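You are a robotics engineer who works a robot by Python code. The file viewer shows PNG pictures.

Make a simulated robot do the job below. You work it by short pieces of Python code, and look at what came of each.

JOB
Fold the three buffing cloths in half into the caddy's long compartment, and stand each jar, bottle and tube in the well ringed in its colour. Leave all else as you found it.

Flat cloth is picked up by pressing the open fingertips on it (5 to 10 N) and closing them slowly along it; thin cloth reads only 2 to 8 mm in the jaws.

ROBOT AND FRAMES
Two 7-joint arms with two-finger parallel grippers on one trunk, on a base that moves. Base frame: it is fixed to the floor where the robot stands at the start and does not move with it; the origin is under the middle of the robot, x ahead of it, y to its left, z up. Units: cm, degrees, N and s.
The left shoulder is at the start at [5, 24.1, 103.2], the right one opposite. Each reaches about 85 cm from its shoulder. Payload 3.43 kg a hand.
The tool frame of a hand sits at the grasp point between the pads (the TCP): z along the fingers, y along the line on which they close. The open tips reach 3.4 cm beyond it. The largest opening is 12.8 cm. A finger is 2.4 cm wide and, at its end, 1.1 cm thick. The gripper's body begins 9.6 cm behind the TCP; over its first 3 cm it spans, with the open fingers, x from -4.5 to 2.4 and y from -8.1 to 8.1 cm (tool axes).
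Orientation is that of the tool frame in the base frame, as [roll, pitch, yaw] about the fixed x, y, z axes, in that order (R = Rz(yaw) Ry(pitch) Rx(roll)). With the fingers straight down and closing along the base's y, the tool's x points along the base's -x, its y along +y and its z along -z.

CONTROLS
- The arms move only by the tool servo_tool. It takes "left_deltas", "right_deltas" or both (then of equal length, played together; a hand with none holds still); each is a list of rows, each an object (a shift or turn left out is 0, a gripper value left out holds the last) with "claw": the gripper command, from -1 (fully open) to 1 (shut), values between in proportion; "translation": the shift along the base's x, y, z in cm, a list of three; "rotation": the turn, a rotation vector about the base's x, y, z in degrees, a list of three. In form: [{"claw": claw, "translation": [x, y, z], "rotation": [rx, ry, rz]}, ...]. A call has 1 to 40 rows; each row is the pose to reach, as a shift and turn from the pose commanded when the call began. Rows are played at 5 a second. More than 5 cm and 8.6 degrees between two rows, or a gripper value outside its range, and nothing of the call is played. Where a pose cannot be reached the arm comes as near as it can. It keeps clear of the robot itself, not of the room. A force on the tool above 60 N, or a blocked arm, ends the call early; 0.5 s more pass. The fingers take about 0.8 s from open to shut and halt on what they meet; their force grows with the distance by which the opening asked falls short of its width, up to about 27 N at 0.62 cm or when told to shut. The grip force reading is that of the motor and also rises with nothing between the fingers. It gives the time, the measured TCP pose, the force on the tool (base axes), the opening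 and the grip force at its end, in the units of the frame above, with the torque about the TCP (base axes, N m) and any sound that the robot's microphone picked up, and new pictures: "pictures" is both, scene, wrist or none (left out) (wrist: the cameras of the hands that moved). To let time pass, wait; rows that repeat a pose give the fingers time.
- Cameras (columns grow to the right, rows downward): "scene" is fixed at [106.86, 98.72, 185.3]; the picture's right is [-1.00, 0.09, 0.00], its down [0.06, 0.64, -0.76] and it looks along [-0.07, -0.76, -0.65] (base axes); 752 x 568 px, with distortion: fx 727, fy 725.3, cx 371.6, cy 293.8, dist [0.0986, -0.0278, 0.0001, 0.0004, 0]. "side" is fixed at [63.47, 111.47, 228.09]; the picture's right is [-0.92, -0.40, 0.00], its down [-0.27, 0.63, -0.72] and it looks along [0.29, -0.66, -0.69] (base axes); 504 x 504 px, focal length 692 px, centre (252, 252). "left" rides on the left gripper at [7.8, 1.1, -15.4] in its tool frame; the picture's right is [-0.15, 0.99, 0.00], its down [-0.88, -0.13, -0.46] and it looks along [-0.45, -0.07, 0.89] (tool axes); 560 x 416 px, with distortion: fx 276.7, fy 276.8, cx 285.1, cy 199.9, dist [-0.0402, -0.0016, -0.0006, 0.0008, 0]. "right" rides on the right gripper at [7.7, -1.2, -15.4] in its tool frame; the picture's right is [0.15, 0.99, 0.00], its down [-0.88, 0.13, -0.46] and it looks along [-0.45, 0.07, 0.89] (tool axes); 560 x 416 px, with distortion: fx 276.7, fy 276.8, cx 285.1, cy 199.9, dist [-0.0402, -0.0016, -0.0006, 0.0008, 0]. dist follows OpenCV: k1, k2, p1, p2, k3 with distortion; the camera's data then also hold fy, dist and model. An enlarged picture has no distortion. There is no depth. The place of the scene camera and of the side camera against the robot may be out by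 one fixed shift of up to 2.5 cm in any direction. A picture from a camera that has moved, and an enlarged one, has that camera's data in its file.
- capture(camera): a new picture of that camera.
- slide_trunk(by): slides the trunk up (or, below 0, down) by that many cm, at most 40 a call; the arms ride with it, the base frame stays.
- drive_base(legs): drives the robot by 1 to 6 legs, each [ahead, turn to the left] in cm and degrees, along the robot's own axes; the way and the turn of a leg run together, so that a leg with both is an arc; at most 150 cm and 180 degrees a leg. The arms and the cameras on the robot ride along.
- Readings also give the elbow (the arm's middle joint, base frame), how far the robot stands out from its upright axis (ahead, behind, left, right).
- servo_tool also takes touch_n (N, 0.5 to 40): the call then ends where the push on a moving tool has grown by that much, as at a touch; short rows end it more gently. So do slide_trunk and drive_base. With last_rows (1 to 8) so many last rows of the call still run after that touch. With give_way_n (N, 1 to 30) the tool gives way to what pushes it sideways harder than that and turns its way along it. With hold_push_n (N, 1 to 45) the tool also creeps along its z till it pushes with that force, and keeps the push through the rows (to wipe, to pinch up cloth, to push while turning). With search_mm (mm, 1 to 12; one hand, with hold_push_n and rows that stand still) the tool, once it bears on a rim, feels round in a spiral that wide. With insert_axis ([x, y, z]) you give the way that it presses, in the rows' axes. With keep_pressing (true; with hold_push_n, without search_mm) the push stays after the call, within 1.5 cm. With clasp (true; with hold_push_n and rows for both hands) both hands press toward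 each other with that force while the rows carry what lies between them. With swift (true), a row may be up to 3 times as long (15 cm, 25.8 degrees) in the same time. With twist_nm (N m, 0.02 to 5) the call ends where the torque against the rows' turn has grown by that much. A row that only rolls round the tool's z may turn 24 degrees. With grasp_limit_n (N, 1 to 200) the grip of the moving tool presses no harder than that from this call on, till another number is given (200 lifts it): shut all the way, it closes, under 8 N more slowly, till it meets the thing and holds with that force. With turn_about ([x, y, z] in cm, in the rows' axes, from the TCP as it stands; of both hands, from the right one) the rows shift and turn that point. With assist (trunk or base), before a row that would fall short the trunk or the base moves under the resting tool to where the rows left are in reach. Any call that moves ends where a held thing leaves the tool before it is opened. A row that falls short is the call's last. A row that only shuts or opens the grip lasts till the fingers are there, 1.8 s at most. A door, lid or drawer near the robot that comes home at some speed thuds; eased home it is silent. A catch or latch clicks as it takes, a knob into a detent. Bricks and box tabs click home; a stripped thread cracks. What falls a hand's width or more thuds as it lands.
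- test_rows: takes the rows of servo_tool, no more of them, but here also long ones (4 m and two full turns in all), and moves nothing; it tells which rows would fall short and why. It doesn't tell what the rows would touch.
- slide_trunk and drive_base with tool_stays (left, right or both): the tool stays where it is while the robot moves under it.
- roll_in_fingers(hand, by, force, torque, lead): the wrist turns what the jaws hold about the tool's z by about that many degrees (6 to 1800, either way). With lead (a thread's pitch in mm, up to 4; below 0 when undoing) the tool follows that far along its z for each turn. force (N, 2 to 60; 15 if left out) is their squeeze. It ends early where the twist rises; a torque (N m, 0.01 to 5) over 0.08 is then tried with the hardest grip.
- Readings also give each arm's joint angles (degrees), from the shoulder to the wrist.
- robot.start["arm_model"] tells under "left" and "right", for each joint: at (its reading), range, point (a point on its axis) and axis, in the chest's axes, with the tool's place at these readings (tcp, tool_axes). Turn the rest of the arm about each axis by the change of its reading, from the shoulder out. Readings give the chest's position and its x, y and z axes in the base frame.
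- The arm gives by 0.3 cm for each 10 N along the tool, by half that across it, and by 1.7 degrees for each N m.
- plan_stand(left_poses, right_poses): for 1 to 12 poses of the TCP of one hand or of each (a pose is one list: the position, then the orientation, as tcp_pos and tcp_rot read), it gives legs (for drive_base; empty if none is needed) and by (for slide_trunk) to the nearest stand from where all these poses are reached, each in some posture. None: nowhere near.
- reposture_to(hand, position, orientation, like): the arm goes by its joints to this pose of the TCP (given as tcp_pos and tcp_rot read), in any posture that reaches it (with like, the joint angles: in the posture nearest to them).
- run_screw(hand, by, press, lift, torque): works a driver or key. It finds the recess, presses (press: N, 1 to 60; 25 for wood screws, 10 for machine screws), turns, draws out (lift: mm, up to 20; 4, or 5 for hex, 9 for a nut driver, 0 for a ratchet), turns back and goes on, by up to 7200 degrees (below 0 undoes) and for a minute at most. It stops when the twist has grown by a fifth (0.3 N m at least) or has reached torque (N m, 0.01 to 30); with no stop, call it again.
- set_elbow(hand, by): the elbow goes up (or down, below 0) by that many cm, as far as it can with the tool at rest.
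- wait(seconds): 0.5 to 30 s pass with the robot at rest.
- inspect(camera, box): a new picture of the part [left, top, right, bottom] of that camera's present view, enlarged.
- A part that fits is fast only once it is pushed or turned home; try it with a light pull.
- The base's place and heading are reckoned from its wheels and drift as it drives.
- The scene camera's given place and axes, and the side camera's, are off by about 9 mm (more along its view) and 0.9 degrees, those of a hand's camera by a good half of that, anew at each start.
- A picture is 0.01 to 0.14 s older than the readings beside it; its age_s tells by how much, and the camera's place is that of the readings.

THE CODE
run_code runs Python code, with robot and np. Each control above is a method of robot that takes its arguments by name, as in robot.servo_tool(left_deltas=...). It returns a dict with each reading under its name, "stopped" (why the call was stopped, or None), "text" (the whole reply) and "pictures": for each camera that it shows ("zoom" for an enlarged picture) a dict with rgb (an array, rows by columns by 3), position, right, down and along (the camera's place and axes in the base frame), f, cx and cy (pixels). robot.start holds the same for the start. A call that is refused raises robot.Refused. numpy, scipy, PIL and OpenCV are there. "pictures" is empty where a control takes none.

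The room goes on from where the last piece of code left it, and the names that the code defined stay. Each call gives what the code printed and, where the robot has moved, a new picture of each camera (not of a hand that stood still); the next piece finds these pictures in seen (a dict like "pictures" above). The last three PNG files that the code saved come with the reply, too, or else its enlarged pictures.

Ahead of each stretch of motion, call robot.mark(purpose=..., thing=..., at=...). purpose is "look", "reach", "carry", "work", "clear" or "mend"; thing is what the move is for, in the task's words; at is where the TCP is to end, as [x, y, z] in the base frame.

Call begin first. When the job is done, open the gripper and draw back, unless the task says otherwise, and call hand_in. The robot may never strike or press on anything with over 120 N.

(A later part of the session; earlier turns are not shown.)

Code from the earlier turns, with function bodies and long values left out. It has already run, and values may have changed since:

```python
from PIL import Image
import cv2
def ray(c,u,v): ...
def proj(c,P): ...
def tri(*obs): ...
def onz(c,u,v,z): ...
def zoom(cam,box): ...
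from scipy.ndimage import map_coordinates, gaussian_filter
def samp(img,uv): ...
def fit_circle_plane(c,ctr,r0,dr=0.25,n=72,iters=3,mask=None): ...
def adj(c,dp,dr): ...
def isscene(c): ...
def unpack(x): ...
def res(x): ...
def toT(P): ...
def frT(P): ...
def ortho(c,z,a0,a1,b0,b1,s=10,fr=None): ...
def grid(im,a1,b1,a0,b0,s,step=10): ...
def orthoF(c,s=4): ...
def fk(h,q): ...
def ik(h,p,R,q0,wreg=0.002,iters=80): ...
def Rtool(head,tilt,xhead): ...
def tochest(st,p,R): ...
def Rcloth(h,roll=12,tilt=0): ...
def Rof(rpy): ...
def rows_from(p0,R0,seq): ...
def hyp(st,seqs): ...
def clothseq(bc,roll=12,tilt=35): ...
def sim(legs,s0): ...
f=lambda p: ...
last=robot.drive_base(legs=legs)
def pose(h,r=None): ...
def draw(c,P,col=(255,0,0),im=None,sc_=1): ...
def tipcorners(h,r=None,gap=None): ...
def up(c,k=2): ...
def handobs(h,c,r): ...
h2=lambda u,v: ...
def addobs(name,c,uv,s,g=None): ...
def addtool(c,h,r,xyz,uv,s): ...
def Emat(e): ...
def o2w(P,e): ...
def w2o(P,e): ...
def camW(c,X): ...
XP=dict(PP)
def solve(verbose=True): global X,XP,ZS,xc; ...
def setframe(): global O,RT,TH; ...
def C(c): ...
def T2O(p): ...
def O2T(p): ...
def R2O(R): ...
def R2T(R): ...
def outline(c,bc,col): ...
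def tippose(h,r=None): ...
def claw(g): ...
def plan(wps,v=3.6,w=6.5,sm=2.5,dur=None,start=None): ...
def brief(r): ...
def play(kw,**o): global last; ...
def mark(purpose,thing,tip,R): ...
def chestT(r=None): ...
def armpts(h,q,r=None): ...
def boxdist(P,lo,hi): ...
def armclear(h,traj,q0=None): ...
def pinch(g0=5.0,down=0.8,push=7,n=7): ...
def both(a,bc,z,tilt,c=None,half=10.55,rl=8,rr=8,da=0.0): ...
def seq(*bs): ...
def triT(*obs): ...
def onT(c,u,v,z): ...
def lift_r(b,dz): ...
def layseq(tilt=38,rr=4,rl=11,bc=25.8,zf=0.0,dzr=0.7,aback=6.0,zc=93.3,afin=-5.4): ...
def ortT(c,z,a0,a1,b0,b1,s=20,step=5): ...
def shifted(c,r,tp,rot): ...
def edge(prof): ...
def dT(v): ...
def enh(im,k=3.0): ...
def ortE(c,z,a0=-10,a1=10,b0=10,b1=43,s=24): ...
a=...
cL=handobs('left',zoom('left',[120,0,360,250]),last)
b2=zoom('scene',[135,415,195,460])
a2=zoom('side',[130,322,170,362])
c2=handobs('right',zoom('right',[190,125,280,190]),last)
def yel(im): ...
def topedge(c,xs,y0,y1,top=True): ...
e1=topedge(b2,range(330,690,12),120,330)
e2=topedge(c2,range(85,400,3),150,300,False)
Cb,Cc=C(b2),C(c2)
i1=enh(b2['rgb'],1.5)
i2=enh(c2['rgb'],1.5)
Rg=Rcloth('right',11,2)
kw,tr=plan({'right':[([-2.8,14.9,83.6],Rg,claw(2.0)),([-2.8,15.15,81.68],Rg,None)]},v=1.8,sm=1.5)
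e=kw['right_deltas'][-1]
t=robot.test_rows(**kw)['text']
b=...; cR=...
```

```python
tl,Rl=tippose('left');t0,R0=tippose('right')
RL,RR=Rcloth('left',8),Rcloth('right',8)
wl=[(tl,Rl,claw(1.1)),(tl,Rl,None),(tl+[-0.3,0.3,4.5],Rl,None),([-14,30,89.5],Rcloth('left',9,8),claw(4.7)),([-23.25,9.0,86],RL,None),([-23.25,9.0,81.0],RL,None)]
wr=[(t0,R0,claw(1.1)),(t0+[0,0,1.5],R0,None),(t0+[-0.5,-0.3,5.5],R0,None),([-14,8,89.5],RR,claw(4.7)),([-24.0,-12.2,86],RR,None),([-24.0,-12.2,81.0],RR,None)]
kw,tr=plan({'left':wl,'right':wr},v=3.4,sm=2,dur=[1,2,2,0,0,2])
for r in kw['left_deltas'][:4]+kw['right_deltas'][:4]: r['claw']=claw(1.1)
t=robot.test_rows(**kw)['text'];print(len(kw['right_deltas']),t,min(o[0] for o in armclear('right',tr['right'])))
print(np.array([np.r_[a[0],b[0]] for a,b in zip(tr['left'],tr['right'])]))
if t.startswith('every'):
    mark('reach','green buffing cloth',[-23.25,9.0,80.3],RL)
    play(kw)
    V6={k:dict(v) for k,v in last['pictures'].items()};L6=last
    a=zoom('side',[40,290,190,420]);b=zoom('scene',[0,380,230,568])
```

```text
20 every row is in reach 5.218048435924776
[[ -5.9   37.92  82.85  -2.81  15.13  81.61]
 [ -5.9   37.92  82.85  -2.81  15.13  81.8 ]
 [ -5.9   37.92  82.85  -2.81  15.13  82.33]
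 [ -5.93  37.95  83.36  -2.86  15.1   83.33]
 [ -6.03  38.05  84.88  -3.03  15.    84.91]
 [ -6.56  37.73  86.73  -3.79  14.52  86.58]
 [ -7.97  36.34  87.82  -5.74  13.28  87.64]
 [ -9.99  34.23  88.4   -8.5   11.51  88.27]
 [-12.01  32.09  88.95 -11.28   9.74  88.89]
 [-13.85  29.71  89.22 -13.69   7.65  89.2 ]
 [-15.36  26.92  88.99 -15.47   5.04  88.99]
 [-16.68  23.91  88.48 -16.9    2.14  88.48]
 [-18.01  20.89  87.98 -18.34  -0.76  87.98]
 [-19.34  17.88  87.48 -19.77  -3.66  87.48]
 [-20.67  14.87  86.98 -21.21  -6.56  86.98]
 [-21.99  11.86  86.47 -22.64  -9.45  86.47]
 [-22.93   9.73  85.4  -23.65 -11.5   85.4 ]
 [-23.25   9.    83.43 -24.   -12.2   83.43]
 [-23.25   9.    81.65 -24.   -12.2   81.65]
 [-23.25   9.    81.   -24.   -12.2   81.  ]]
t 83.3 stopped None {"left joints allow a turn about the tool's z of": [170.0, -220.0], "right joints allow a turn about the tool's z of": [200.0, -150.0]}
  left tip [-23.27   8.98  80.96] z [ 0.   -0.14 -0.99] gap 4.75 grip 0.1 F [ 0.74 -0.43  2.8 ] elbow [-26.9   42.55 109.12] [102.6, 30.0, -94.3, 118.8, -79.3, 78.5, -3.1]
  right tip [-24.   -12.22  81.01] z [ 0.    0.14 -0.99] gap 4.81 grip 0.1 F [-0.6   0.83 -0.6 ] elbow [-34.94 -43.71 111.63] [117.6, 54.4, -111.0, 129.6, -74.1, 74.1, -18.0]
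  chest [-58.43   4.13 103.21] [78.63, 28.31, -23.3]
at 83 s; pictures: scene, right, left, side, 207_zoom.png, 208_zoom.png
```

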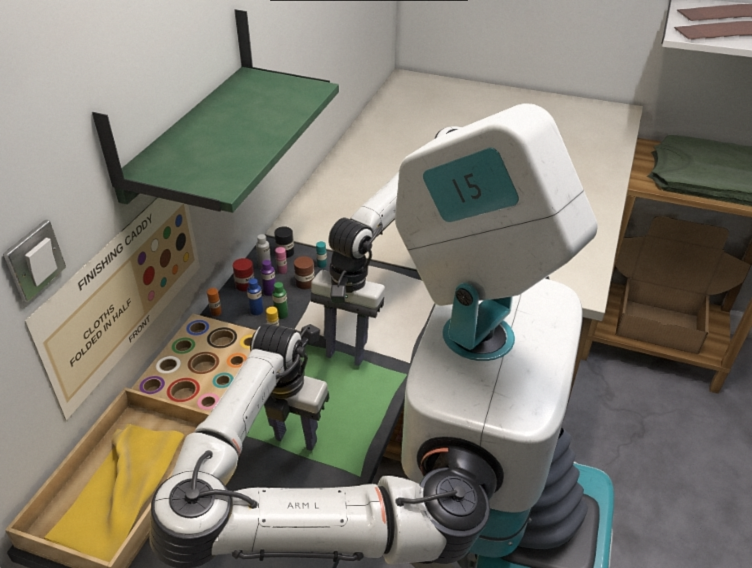

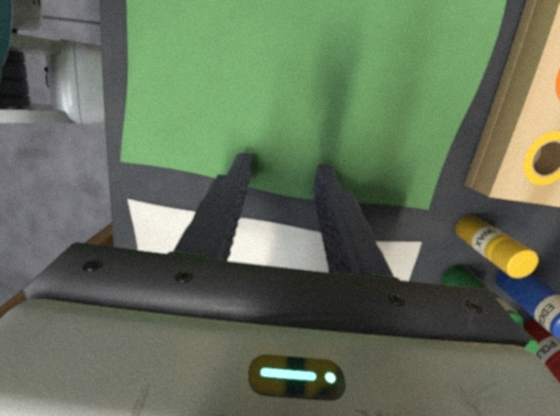

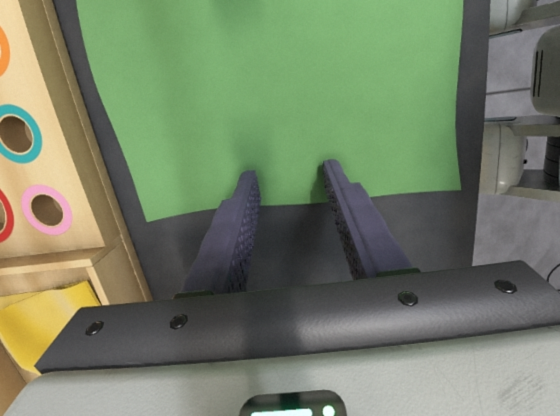

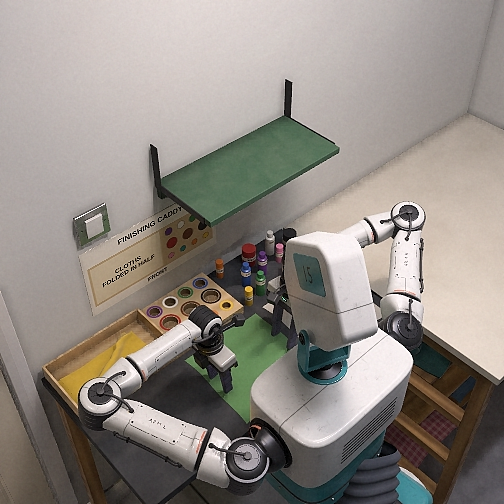

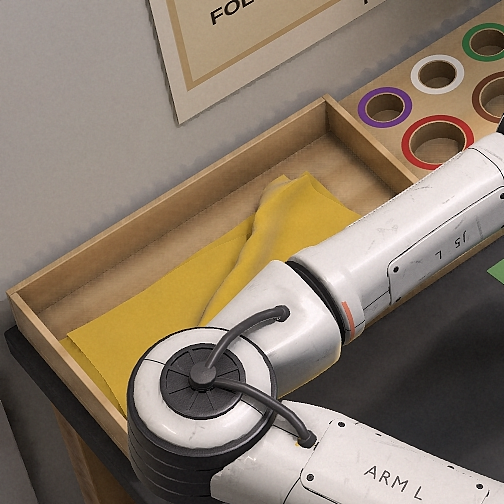

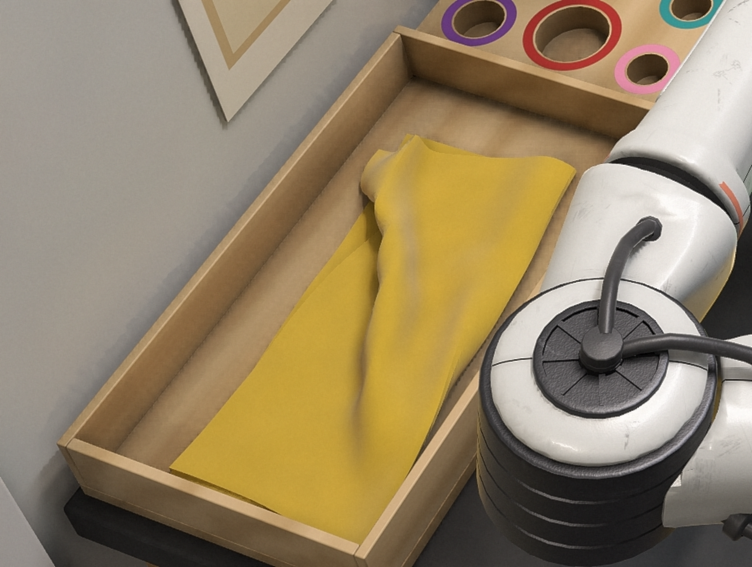

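```python
V6={k:dict(v) for k,v in seen.items()};L6=last
HL6=handobs('left',V6['left'],L6);HR6=handobs('right',V6['right'],L6)
for nm,c,uv in (('green2',HR6,(121,161)),('green1',HR6,(430,209)),('green4',HL6,(146,222)),('green3',HL6,(460,190)),('white3',HR6,(128,199)),('white4',HR6,(421,241))):
    print(nm,onT(c,*uv,79.96),toT(XP[nm]));addobs(nm,c,uv,1.0)
def pinch(g0=4.7,down=0.7,push=7):
    rows=[{'translation':[0,0,-down*0.6],'claw':claw(g0)}]+[{'translation':[0,0,-down],'claw':claw(g0)}]*3
    rows+=[{'translation':[0,0,-down],'claw':claw(g)} for g in (3.6,2.5,1.4,0,0)]
    return play({'left_deltas':rows,'right_deltas':rows},hold_push_n=push)
mark('work','green buffing cloth',[-23.25,9.0,80.3],RL)
r=pinch()
```

```text
green2 [-36.45 -13.3   79.96] [-36.39 -13.16  79.96]
green1 [-11.26 -14.01  79.96] [-11.3  -13.86  79.96]
green4 [-10.91  11.08  79.96] [-10.91  11.07  79.96]
green3 [-36.13  11.74  79.96] [-35.84  11.33  79.96]
white3 [-36.06 -16.39  79.96] [-35.93 -16.47  79.96]
white4 [-11.1  -17.03  79.96] [-10.98 -17.    79.96]
t 91.1 stopped None {'left_mean force': [0.24, 0.23, 6.77], 'right_mean force': [-0.6, 0.09, 7.26], "left joints allow a turn about the tool's z of": [170.0, -220.0], "right joints allow a turn about the tool's z of": [200.0, -150.0]}
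  left tip [-23.27   8.94  80.37] z [ 0.01 -0.14 -0.99] gap 0.24 grip 27.2 F [0.46 0.43 7.7 ] elbow [-26.76  42.5  108.72] [101.8, 29.9, -94.7, 118.9, -80.4, 78.1, -3.0]
  right tip [-23.96 -12.1   80.34] z [ 0.01  0.14 -0.99] gap 0.35 grip 3.2 F [-0.78 -0.46  6.8 ] elbow [-34.67 -43.58 111.33] [116.4, 54.1, -111.1, 129.9, -75.7, 73.5, -17.1]
  chest [-58.49   4.15 103.22] [78.63, 28.3, -23.3]
at 91 s; pictures: scene, right, left, side
```

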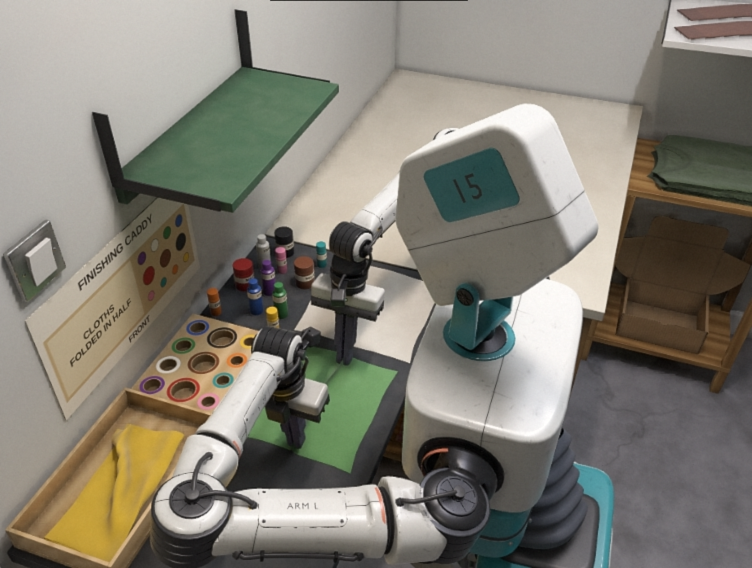

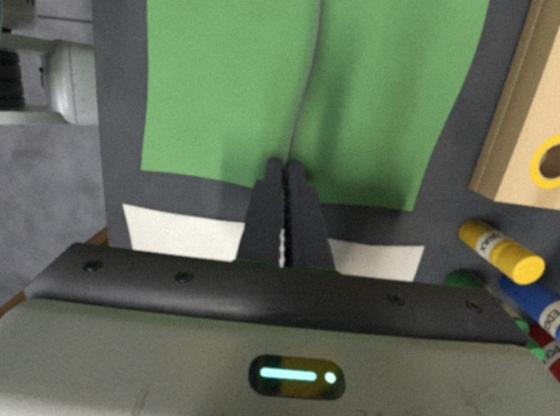

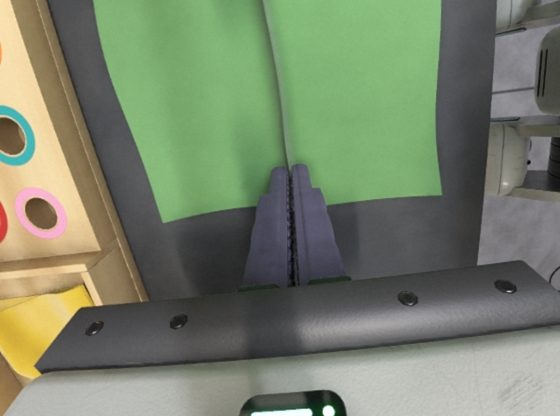

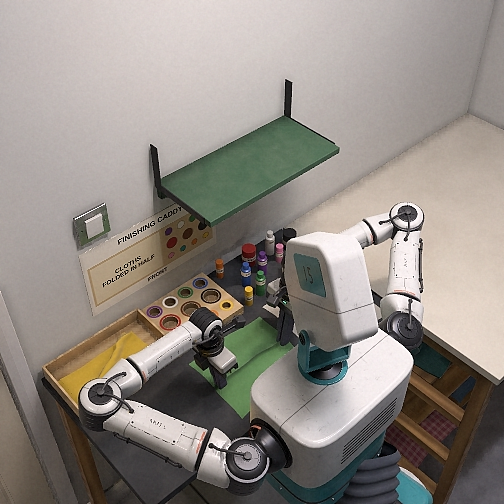

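```python
HL7=handobs('left',seen['left'],last);HR7=handobs('right',seen['right'],last)
print('right',onT(HR7,141,169,80),onT(HR7,412,211,80),'left',onT(HL7,441,195,80),onT(HL7,163,223,80))
def check(kw,tr,mn=7.0):
    t=robot.test_rows(**kw)['text'];c={h:round(float(min(o[0] for o in armclear(h,tr[h]))),1) for h in tr}
    print(len(next(iter(kw.values()))),'rows;',t[:300],'; shelf',c)
    return t.startswith('every') and min(c.values())>=mn
tl,Rl=tippose('left');t0,R0=tippose('right')
first={'left':(tl+[0,0,0.5],RL,1),'right':(t0+[0,0,0.5],RR,1)}
k=dict(half=10.5,da=0.3)
kw,tr=plan(seq(first,first,both(-23.6,-1.6,92,0,**k),both(-21,8,96,8,**k),both(-15,24,97.3,22,rl=10,rr=5,**k),both(-3,26.3,96.8,36,rl=11,rr=4,**k)),v=3.0,sm=2.5,dur=[1,1.5,4.5,0,0,0])
ok=check(kw,tr)
print(np.array([b[0] for b in tr['right']]))
```

```text
right [-34.54 -13.36  80.  ] [-13.11 -14.06  80.  ] left [-34.3   11.65  80.  ] [-12.65  11.08  80.  ]
23 rows; every row is in reach ; shelf {'left': 18.6, 'right': 12.4}
[[-23.96 -12.1   80.45]
 [-23.96 -12.1   80.64]
 [-23.96 -12.1   80.94]
 [-23.96 -12.1   81.91]
 [-23.95 -12.1   83.75]
 [-23.93 -12.1   86.17]
 [-23.92 -12.1   88.6 ]
 [-23.79 -11.66  90.81]
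 [-23.4  -10.24  92.53]
 [-22.75  -7.85  93.77]
 [-22.02  -5.19  94.86]
 [-21.21  -2.5   95.7 ]
 [-20.27   0.23  96.2 ]
 [-19.24   2.99  96.45]
 [-18.21   5.75  96.67]
 [-17.17   8.51  96.89]
 [-16.03  11.15  97.1 ]
 [-14.23  13.08  97.19]
 [-11.67  14.19  97.15]
 [ -8.63  14.78  97.02]
 [ -5.78  15.32  96.9 ]
 [ -3.97  15.67  96.83]
 [ -3.3   15.8   96.8 ]]
at 91 s; pictures: scene, side
```

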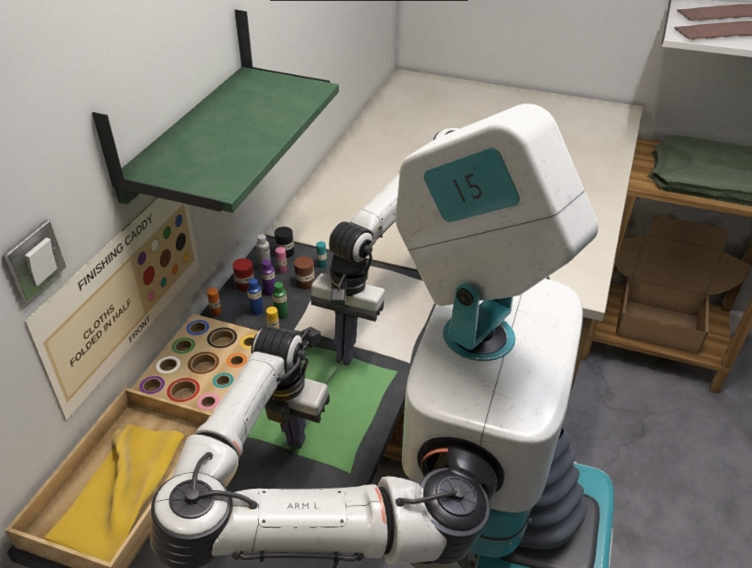

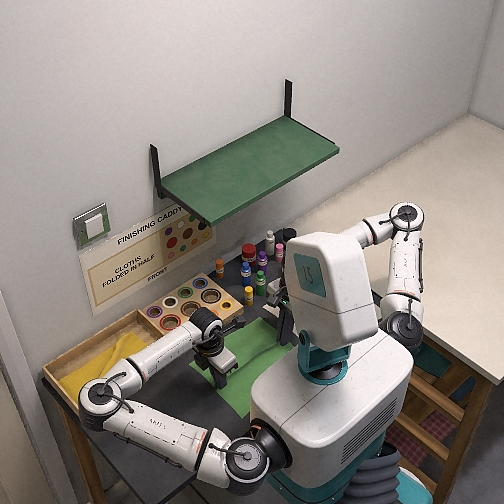

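```python
mark('carry','green buffing cloth',[-4.6,36.8,83.6],Rcloth('left',11,18))
if ok: play(kw)
b=zoom('scene',[10,370,210,560]);a=zoom('side',[60,270,200,400])
```

```text
t 96.2 stopped None {"left joints allow a turn about the tool's z of": [110.0, -230.0], "right joints allow a turn about the tool's z of": [180.0, -160.0]}
  left tip [-2.65 36.86 96.55] z [ 0.57 -0.19 -0.8 ] gap 0.24 grip 27.3 F [-0.22 -2.41  0.4 ] elbow [-41.9   56.71 107.12] [106.2, 68.7, -82.4, 103.2, -89.6, 75.2, -57.9]
  right tip [-3.3  15.77 96.52] z [ 0.58  0.07 -0.81] gap 0.24 grip 27.5 F [-0.6  0.6 -0.2] elbow [-28.57 -14.45 121.73] [128.2, -5.8, -108.0, 76.9, -82.5, 69.4, -8.5]
  chest [-58.45   4.15 103.26] [78.63, 28.31, -23.3]
at 96 s; pictures: scene, right, left, side, 215_zoom.png, 216_zoom.png
```

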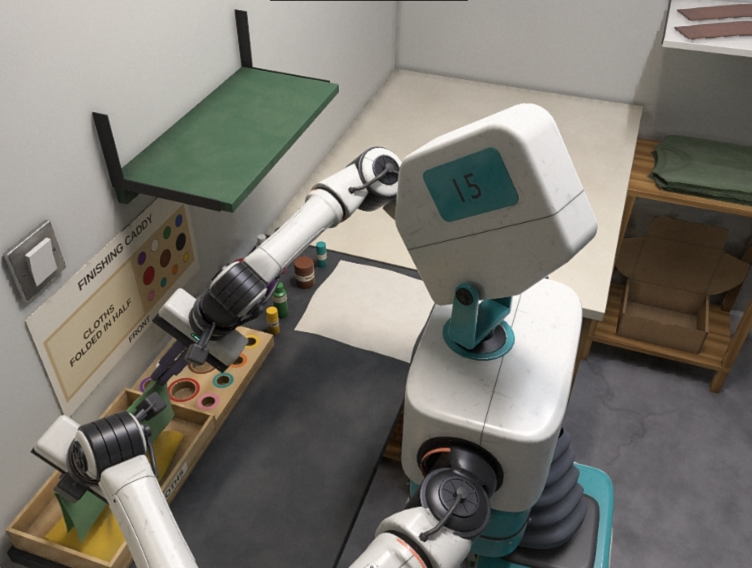

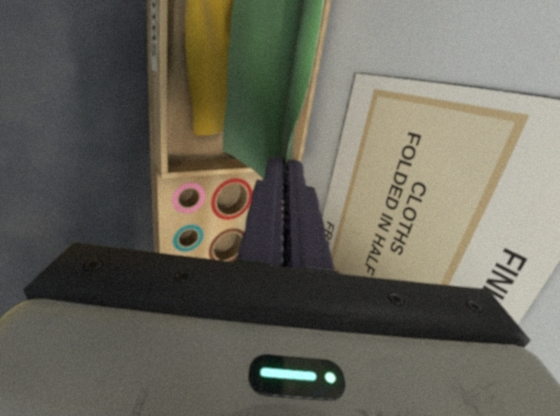

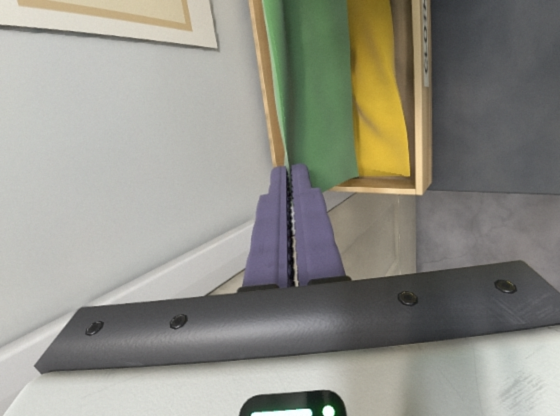

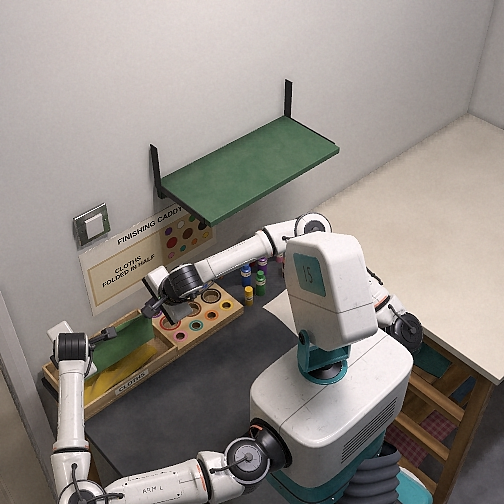

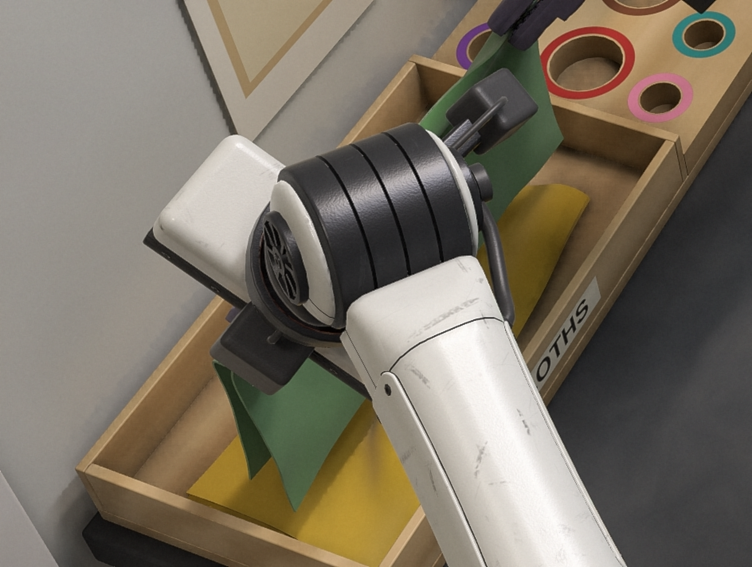

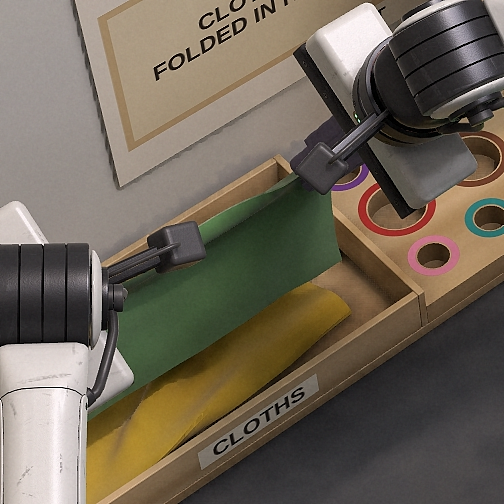

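```python
HL8=handobs('left',last['pictures'].get('left',None) or robot.capture(camera='left')['pictures']['left'],last);HR8=handobs('right',robot.capture(camera='right')['pictures']['right'],last)
print('near left',triT((b,296,510),(HL8,357,178)),'near right',triT((b,563,138),(a,341,262),(HR8,223,152)))
for z in (85,85.5,86):print('far left',onT(b,251,481,z))
b2=zoom('scene',[10,370,210,560]);Image.fromarray(np.hstack([HL8['rgb'],HR8['rgb']])).save('o1.png');Image.fromarray(b2['rgb']).save('o2.png')
```

```text
near left (array([-2.99, 39.36, 85.3 ]), 0.16) near right (array([-2.61, 13.94, 84.58]), 0.25)
far left [ 0.09 38.67 85.  ]
far left [-0.22 38.87 85.5 ]
far left [-0.53 39.08 86.  ]
at 97 s; pictures: o1.png, o2.png
```

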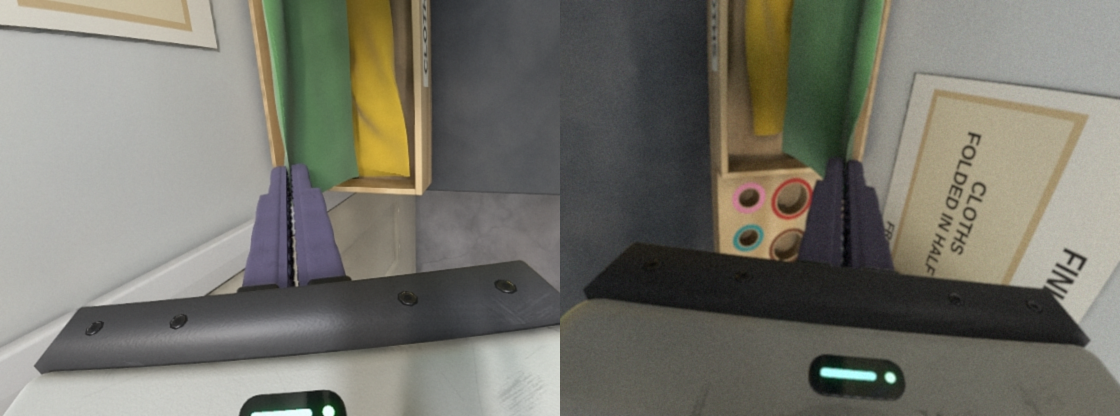

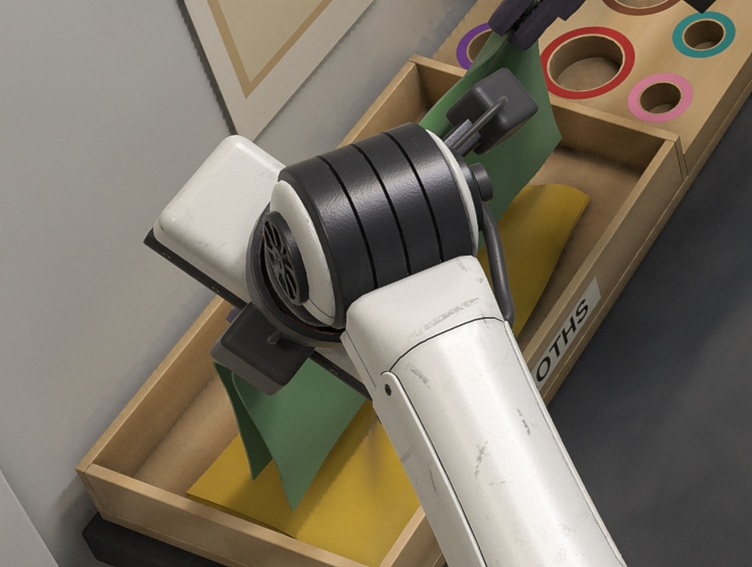

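```python
def layseq2(bc=26.1,zf=0.0,afin=-4.8,zfin=83.7):
    k=dict(rl=11,rr=3,half=10.5)
    return [both(4.2,bc,95.3+zf*0.5,40,**k),both(6.7,bc,93.8+zf,41,**k),both(6.9,bc,92.6+zf,41,**k),both(3.6,bc,90.8+zf,37,**k),both(-0.8,bc,87.8+zf,28,**k),both(afin+1.3,bc+0.1,zfin+1.7,23,**k),both(afin,bc+0.1,zfin,20,**k)]
kw,tr=plan(seq(*layseq2()),v=2.0,sm=2,dur=[0,2,2,0,0,0,2])
if check(kw,tr,7.5):
    play(kw)
    b=zoom('scene',[30,385,230,560]);a=zoom('side',[60,290,200,420])
```

```text
18 rows; every row is in reach ; shelf {'left': 42.6, 'right': 8.8}
t 100.7 stopped None {"left joints allow a turn about the tool's z of": [110.0, -230.0], "right joints allow a turn about the tool's z of": [190.0, -160.0]}
  left tip [-4.83 36.65 83.69] z [ 0.34 -0.19 -0.92] gap 0.24 grip 26.5 F [ 0.69 -0.79  0.5 ] elbow [-40.08  56.1  104.82] [94.7, 66.2, -86.8, 99.6, -88.2, 74.3, -59.2]
  right tip [-4.83 15.65 83.67] z [ 0.34  0.05 -0.94] gap 0.24 grip 27.3 F [-0.59  1.05  0.3 ] elbow [-24.77 -13.38 114.73] [112.9, -7.7, -110.3, 71.0, -79.6, 68.7, -12.4]
  chest [-58.43   4.13 103.5 ] [78.63, 28.3, -23.3]
at 101 s; pictures: scene, right, left, side, 223_zoom.png, 224_zoom.png
```

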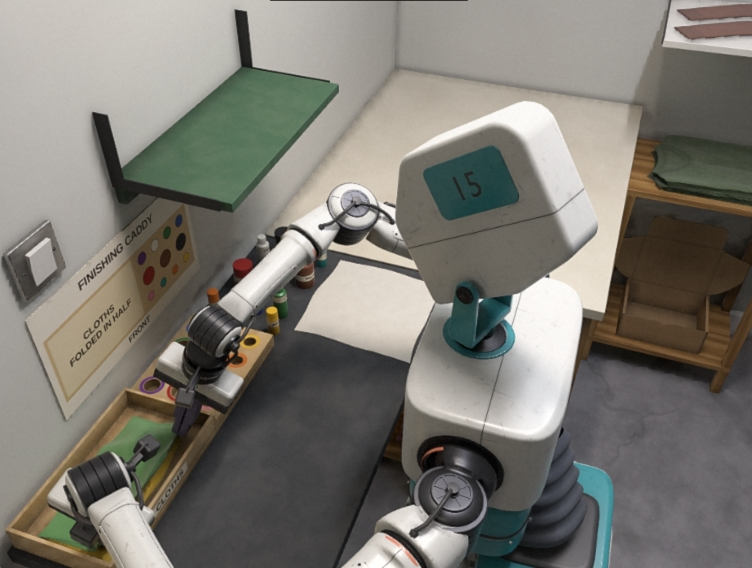

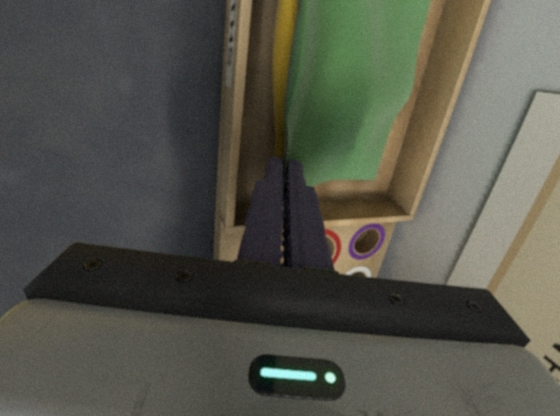

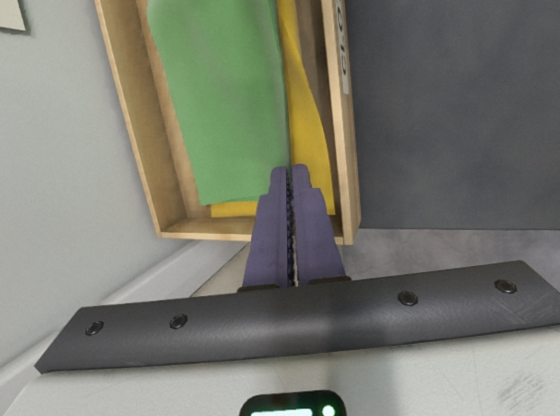

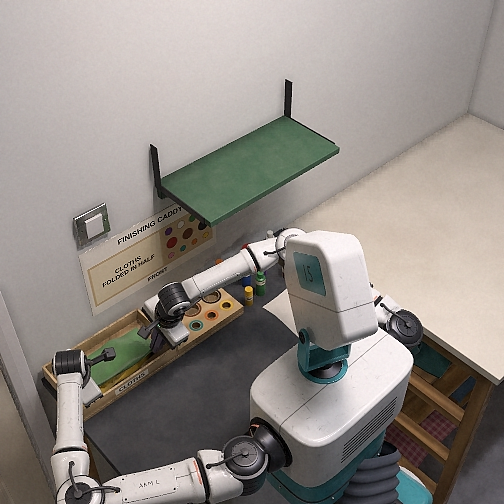

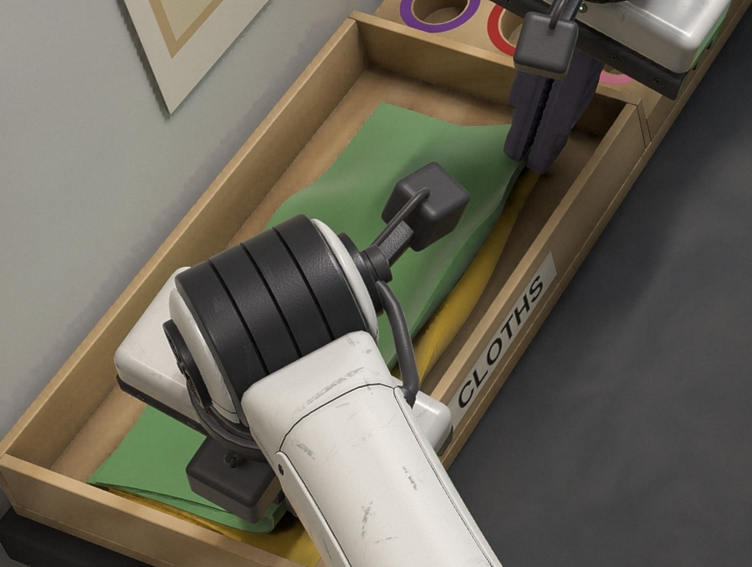

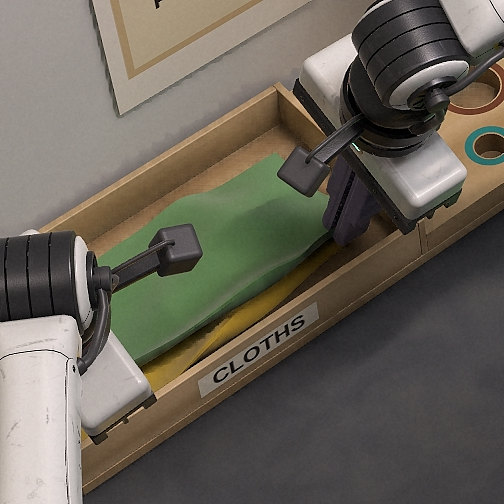

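```python
tl,Rl=tippose('left');t0,R0=tippose('right')
def towhite(rl,rr,extra=False):
    RL,RR=Rcloth('left',rl),Rcloth('right',rr)
    wl=[(tl,Rl,claw(1.6)),(tl,Rl,None),(tl+[-0.9,0.3,4.5],Rl,None),([-19,28,89.5],Rcloth('left',11,8),claw(4.7)),([-23.3,-19.0,86],RL,None),([-23.3,-19.0,81.1],RL,None)]
    wr=[(t0,R0,claw(1.6)),(t0,R0,None),(t0+[-0.9,-0.1,4.5],R0,None),([-19.5,7,89.5],Rcloth('right',4,8),claw(4.7)),([-23.95,-40.2,86],RR,None),([-23.95,-40.2,81.0],RR,None)]
    if extra:
        wl+=[([-23.3,-19.0,80.3],RL,None),([-23.3,-18,88],RL,None),([-23.3,-14,93],RL,None),([-22,10,96],Rcloth('left',11,6),None)]
        wr+=[([-23.95,-40.2,80.3],RR,None),([-23.95,-39.2,88],RR,None),([-23.95,-35.2,93],RR,None),([-22.6,-11.2,96],Rcloth('right',4,6),None)]
    kw,tr=plan({'left':wl,'right':wr},v=3.9,sm=2,dur=[1,1.5,2,0,0,2]+[0]*4)
    for r in kw['left_deltas'][:4]+kw['right_deltas'][:4]: r['claw']=claw(1.6)
    return kw,tr
for rl in (10,13,16,19):
    kw,tr=towhite(rl,6,True)
    print(rl,end=' ');check({k:v[:40] for k,v in kw.items()},tr)
```

```text
10 35 rows; left hand would fall short: row 22, 23, 24, 25, 26 (row 22: the arm would meet the robot's body; short by 1.4 cm and 0.0 degrees; the last pose is in reach with the trunk moved by -5.0 cm; with assist the robot looks for a place from which the rows are in reach) ; shelf {'left': 12.4, 'right': 10.2}
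13 35 rows; left hand would fall short: row 23, 24 (row 23: the arm would meet the robot's body; short by 1.5 cm and 0.0 degrees; the last pose is in reach with the trunk moved by -5.0 cm; with assist the robot looks for a place from which the rows are in reach) ; shelf {'left': 12.4, 'right': 10.2}
16 35 rows; every row is in reach ; shelf {'left': 12.4, 'right': 10.2}
19 35 rows; every row is in reach ; shelf {'left': 12.5, 'right': 10.2}
at 101 s; pictures: scene, side
```

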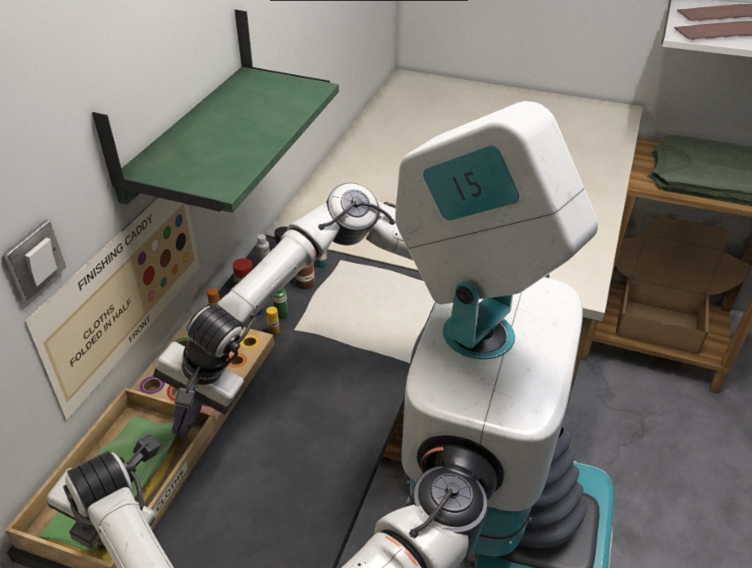

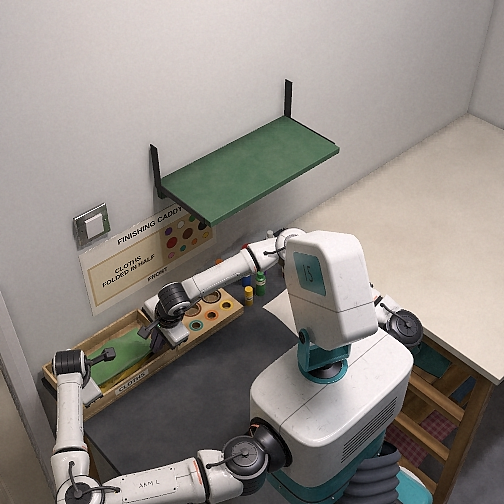

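```python
kw,tr=towhite(16,6)
if check(kw,tr):
    first={k:v[:3] for k,v in kw.items()}
    mark('reach','white buffing cloth',[-23.3,-19.0,80.5],Rcloth('left',16))
    play(kw)
    b=zoom('scene',[0,380,230,568]);a=zoom('side',[40,290,190,420])
```

```text
25 rows; every row is in reach ; shelf {'left': 13.9, 'right': 10.2}
t 106.7 stopped None {"left joints allow a turn about the tool's z of": [170.0, -160.0], "right joints allow a turn about the tool's z of": [240.0, -100.0]}
  left tip [-23.29 -18.98  81.06] z [-0.   -0.28 -0.96] gap 4.64 grip 0.0 F [-0.98  0.22  2.8 ] elbow [-24.75  18.48 107.93] [99.4, -15.8, -92.2, 76.5, -80.3, 71.5, 0.8]
  right tip [-23.95 -40.23  80.94] z [-0.    0.1  -0.99] gap 4.64 grip 0.0 F [-0.74  0.43 -0.9 ] elbow [-52.4  -50.98 102.43] [120.9, 94.2, -110.8, 112.0, -82.5, 98.2, -69.6]
  chest [-58.44   4.14 103.27] [78.63, 28.31, -23.3]
at 107 s; pictures: scene, right, left, side, 233_zoom.png, 234_zoom.png
```

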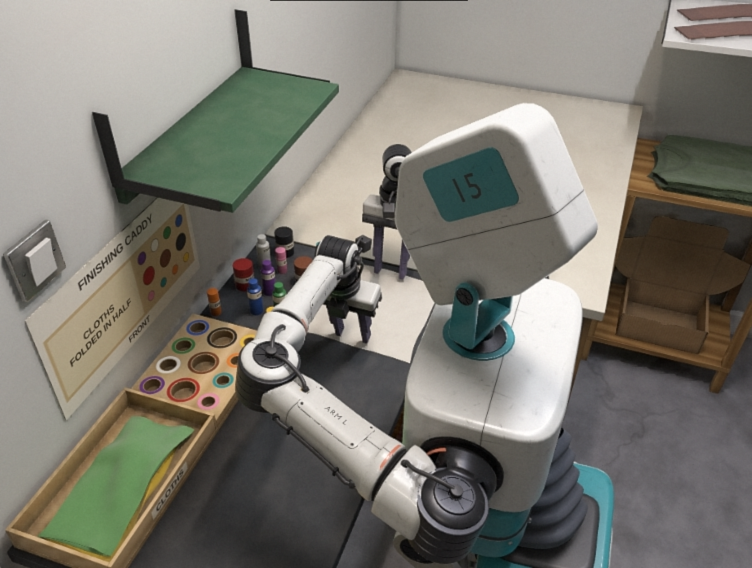

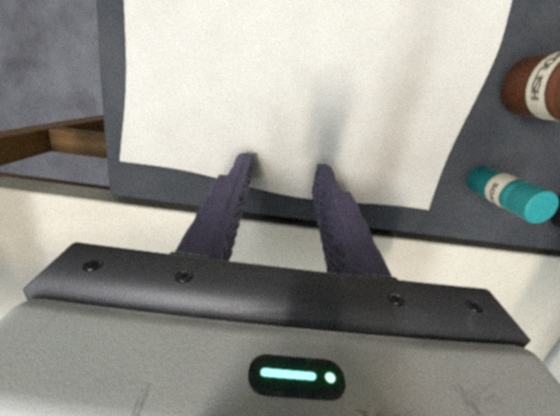

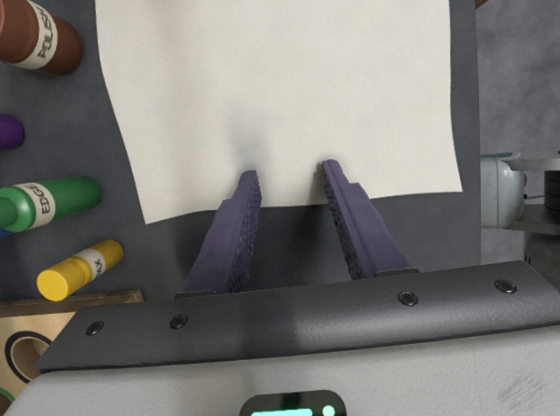

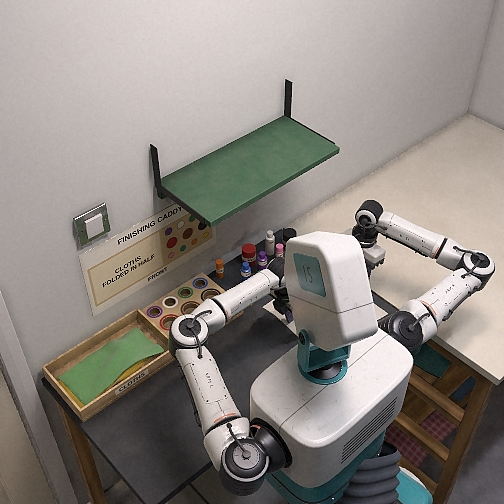

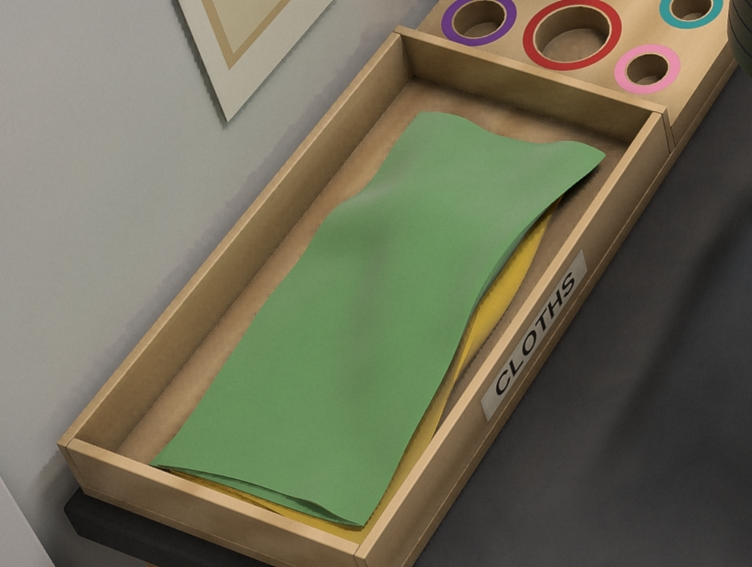

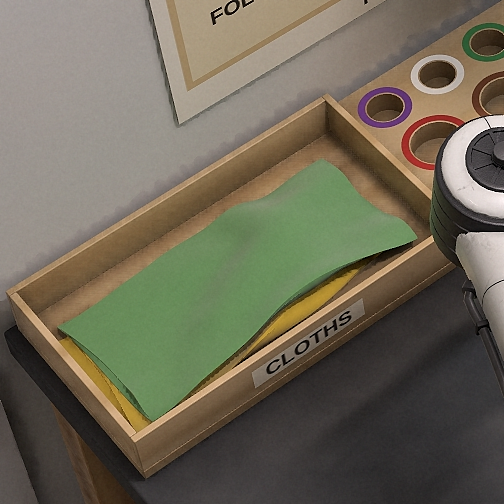

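```python
V9={k:dict(v) for k,v in seen.items()};L9=last
HL9=handobs('left',V9['left'],L9);HR9=handobs('right',V9['right'],L9)
for nm,c,uv in (('white2',HR9,(120,161)),('white1',HR9,(430,209)),('white4',HL9,(145,224)),('white3',HL9,(462,191))):
    print(nm,onT(c,*uv,79.96),toT(XP[nm]));addobs(nm,c,uv,1.0)
print('green top',triT((b,160,466),(a,59,328)),triT((b,605,153),(a,416,237)),triT((b,363,525),(a,151,419)),triT((b,422,113),(a,326,160)),triT((b,340,205),(a,240,203)))
mark('work','white buffing cloth',[-23.3,-19.0,80.5],Rcloth('left',16))
r=pinch(down=0.6)
```

```text
white2 [-36.48 -41.36  79.96] [-36.28 -41.54  79.96]
white1 [-11.24 -41.98  79.96] [-11.27 -41.82  79.96]
white4 [-10.94 -16.97  79.96] [-10.98 -17.    79.96]
white3 [-36.17 -16.34  79.96] [-35.93 -16.47  79.96]
green top (array([ 4.66, 39.47, 82.82]), 0.08) (array([-6.17, 14.12, 82.45]), 0.02) (array([-6.81, 38.68, 82.71]), 0.04) (array([ 6.81, 13.8 , 80.14]), 0.05) (array([ 6.09, 22.33, 82.23]), 0.02)
t 108.8 stopped stopped in row 5 (right hand): the held thing left the tool; the commanded pose is now the measured one {'left_mean force': [0.3, 0.61, 5.93], 'right_mean force': [-1.6, 0.23, 8.31], "left joints allow a turn about the tool's z of": [170.0, -170.0], "right joints allow a turn about the tool's z of": [240.0, -100.0], 'stopped in row 5 (right hand)': 'the held thing left the tool; the commanded pose is now the measured one'}
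  left tip [-23.34 -18.95  80.58] z [ 0.   -0.28 -0.96] gap 3.4 grip 0.1 F [-0.08  0.18  1.9 ] elbow [-24.7   18.61 107.73] [99.0, -15.6, -92.7, 77.1, -80.9, 70.8, 1.1]
  right tip [-23.94 -40.07  80.31] z [ 0.    0.1  -0.99] gap 3.51 grip 1.3 F [-1.47 -0.89  1.2 ] elbow [-52.53 -50.93 102.43] [119.8, 94.3, -110.8, 112.5, -83.1, 97.0, -69.4]
  chest [-58.45   4.15 103.26] [78.63, 28.3, -23.3]
at 109 s; pictures: scene, right, left, side
```

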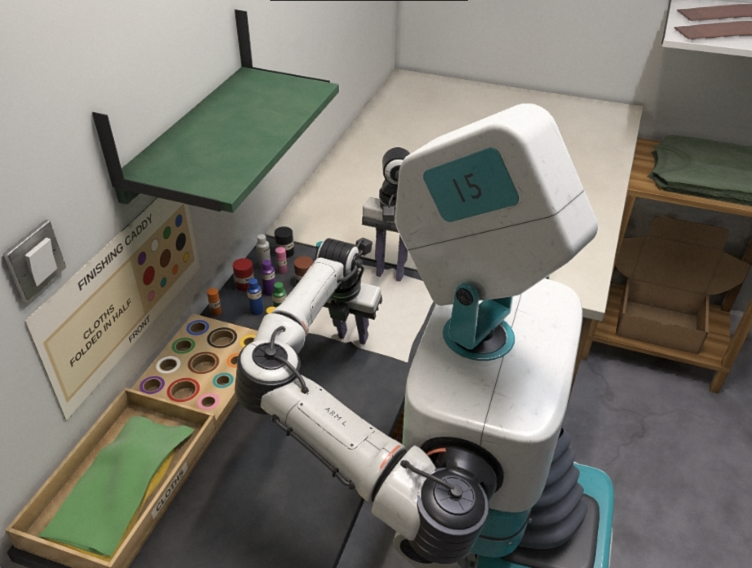

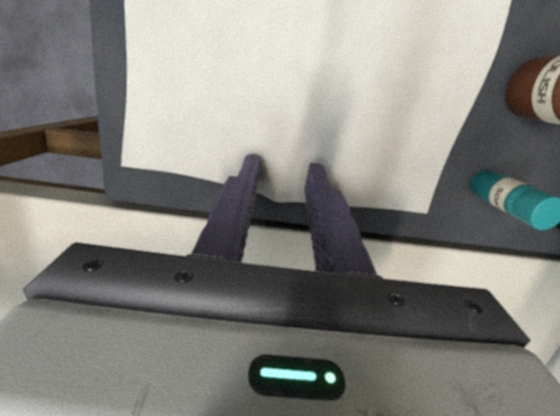

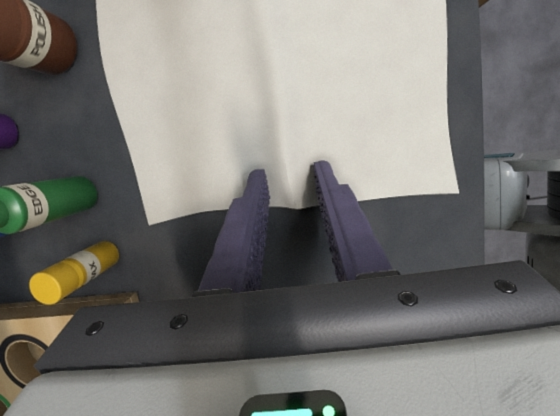

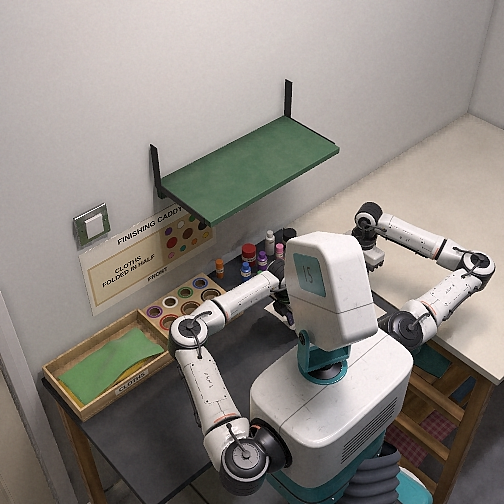

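```python
rows=[{'translation':[0,0,-0.1],'claw':claw(3.45)}]*2+[{'translation':[0,0,-0.1],'claw':claw(g)} for g in (2.4,1.3,0,0)]
r=play({'left_deltas':rows,'right_deltas':rows},hold_push_n=6.5)
```

```text
t 115.3 stopped None {'left_mean force': [0.65, 0.62, 6.45], 'right_mean force': [-1.74, 0.24, 6.62], "left joints allow a turn about the tool's z of": [170.0, -170.0], "right joints allow a turn about the tool's z of": [240.0, -100.0]}
  left tip [-23.32 -19.04  80.55] z [ 0.   -0.28 -0.96] gap 0.43 grip 4.8 F [0.44 0.97 6.3 ] elbow [-24.7   18.61 107.63] [98.8, -15.7, -92.8, 76.9, -81.0, 70.6, 1.1]
  right tip [-23.94 -40.04  80.3 ] z [ 0.   0.1 -1. ] gap 0.35 grip 4.0 F [-1.29 -1.03  6.9 ] elbow [-52.53 -50.93 102.43] [119.1, 94.4, -110.3, 112.6, -83.2, 96.7, -69.6]
  chest [-58.5    4.18 103.27] [78.63, 28.3, -23.3]
at 115 s; pictures: scene, right, left, side
```

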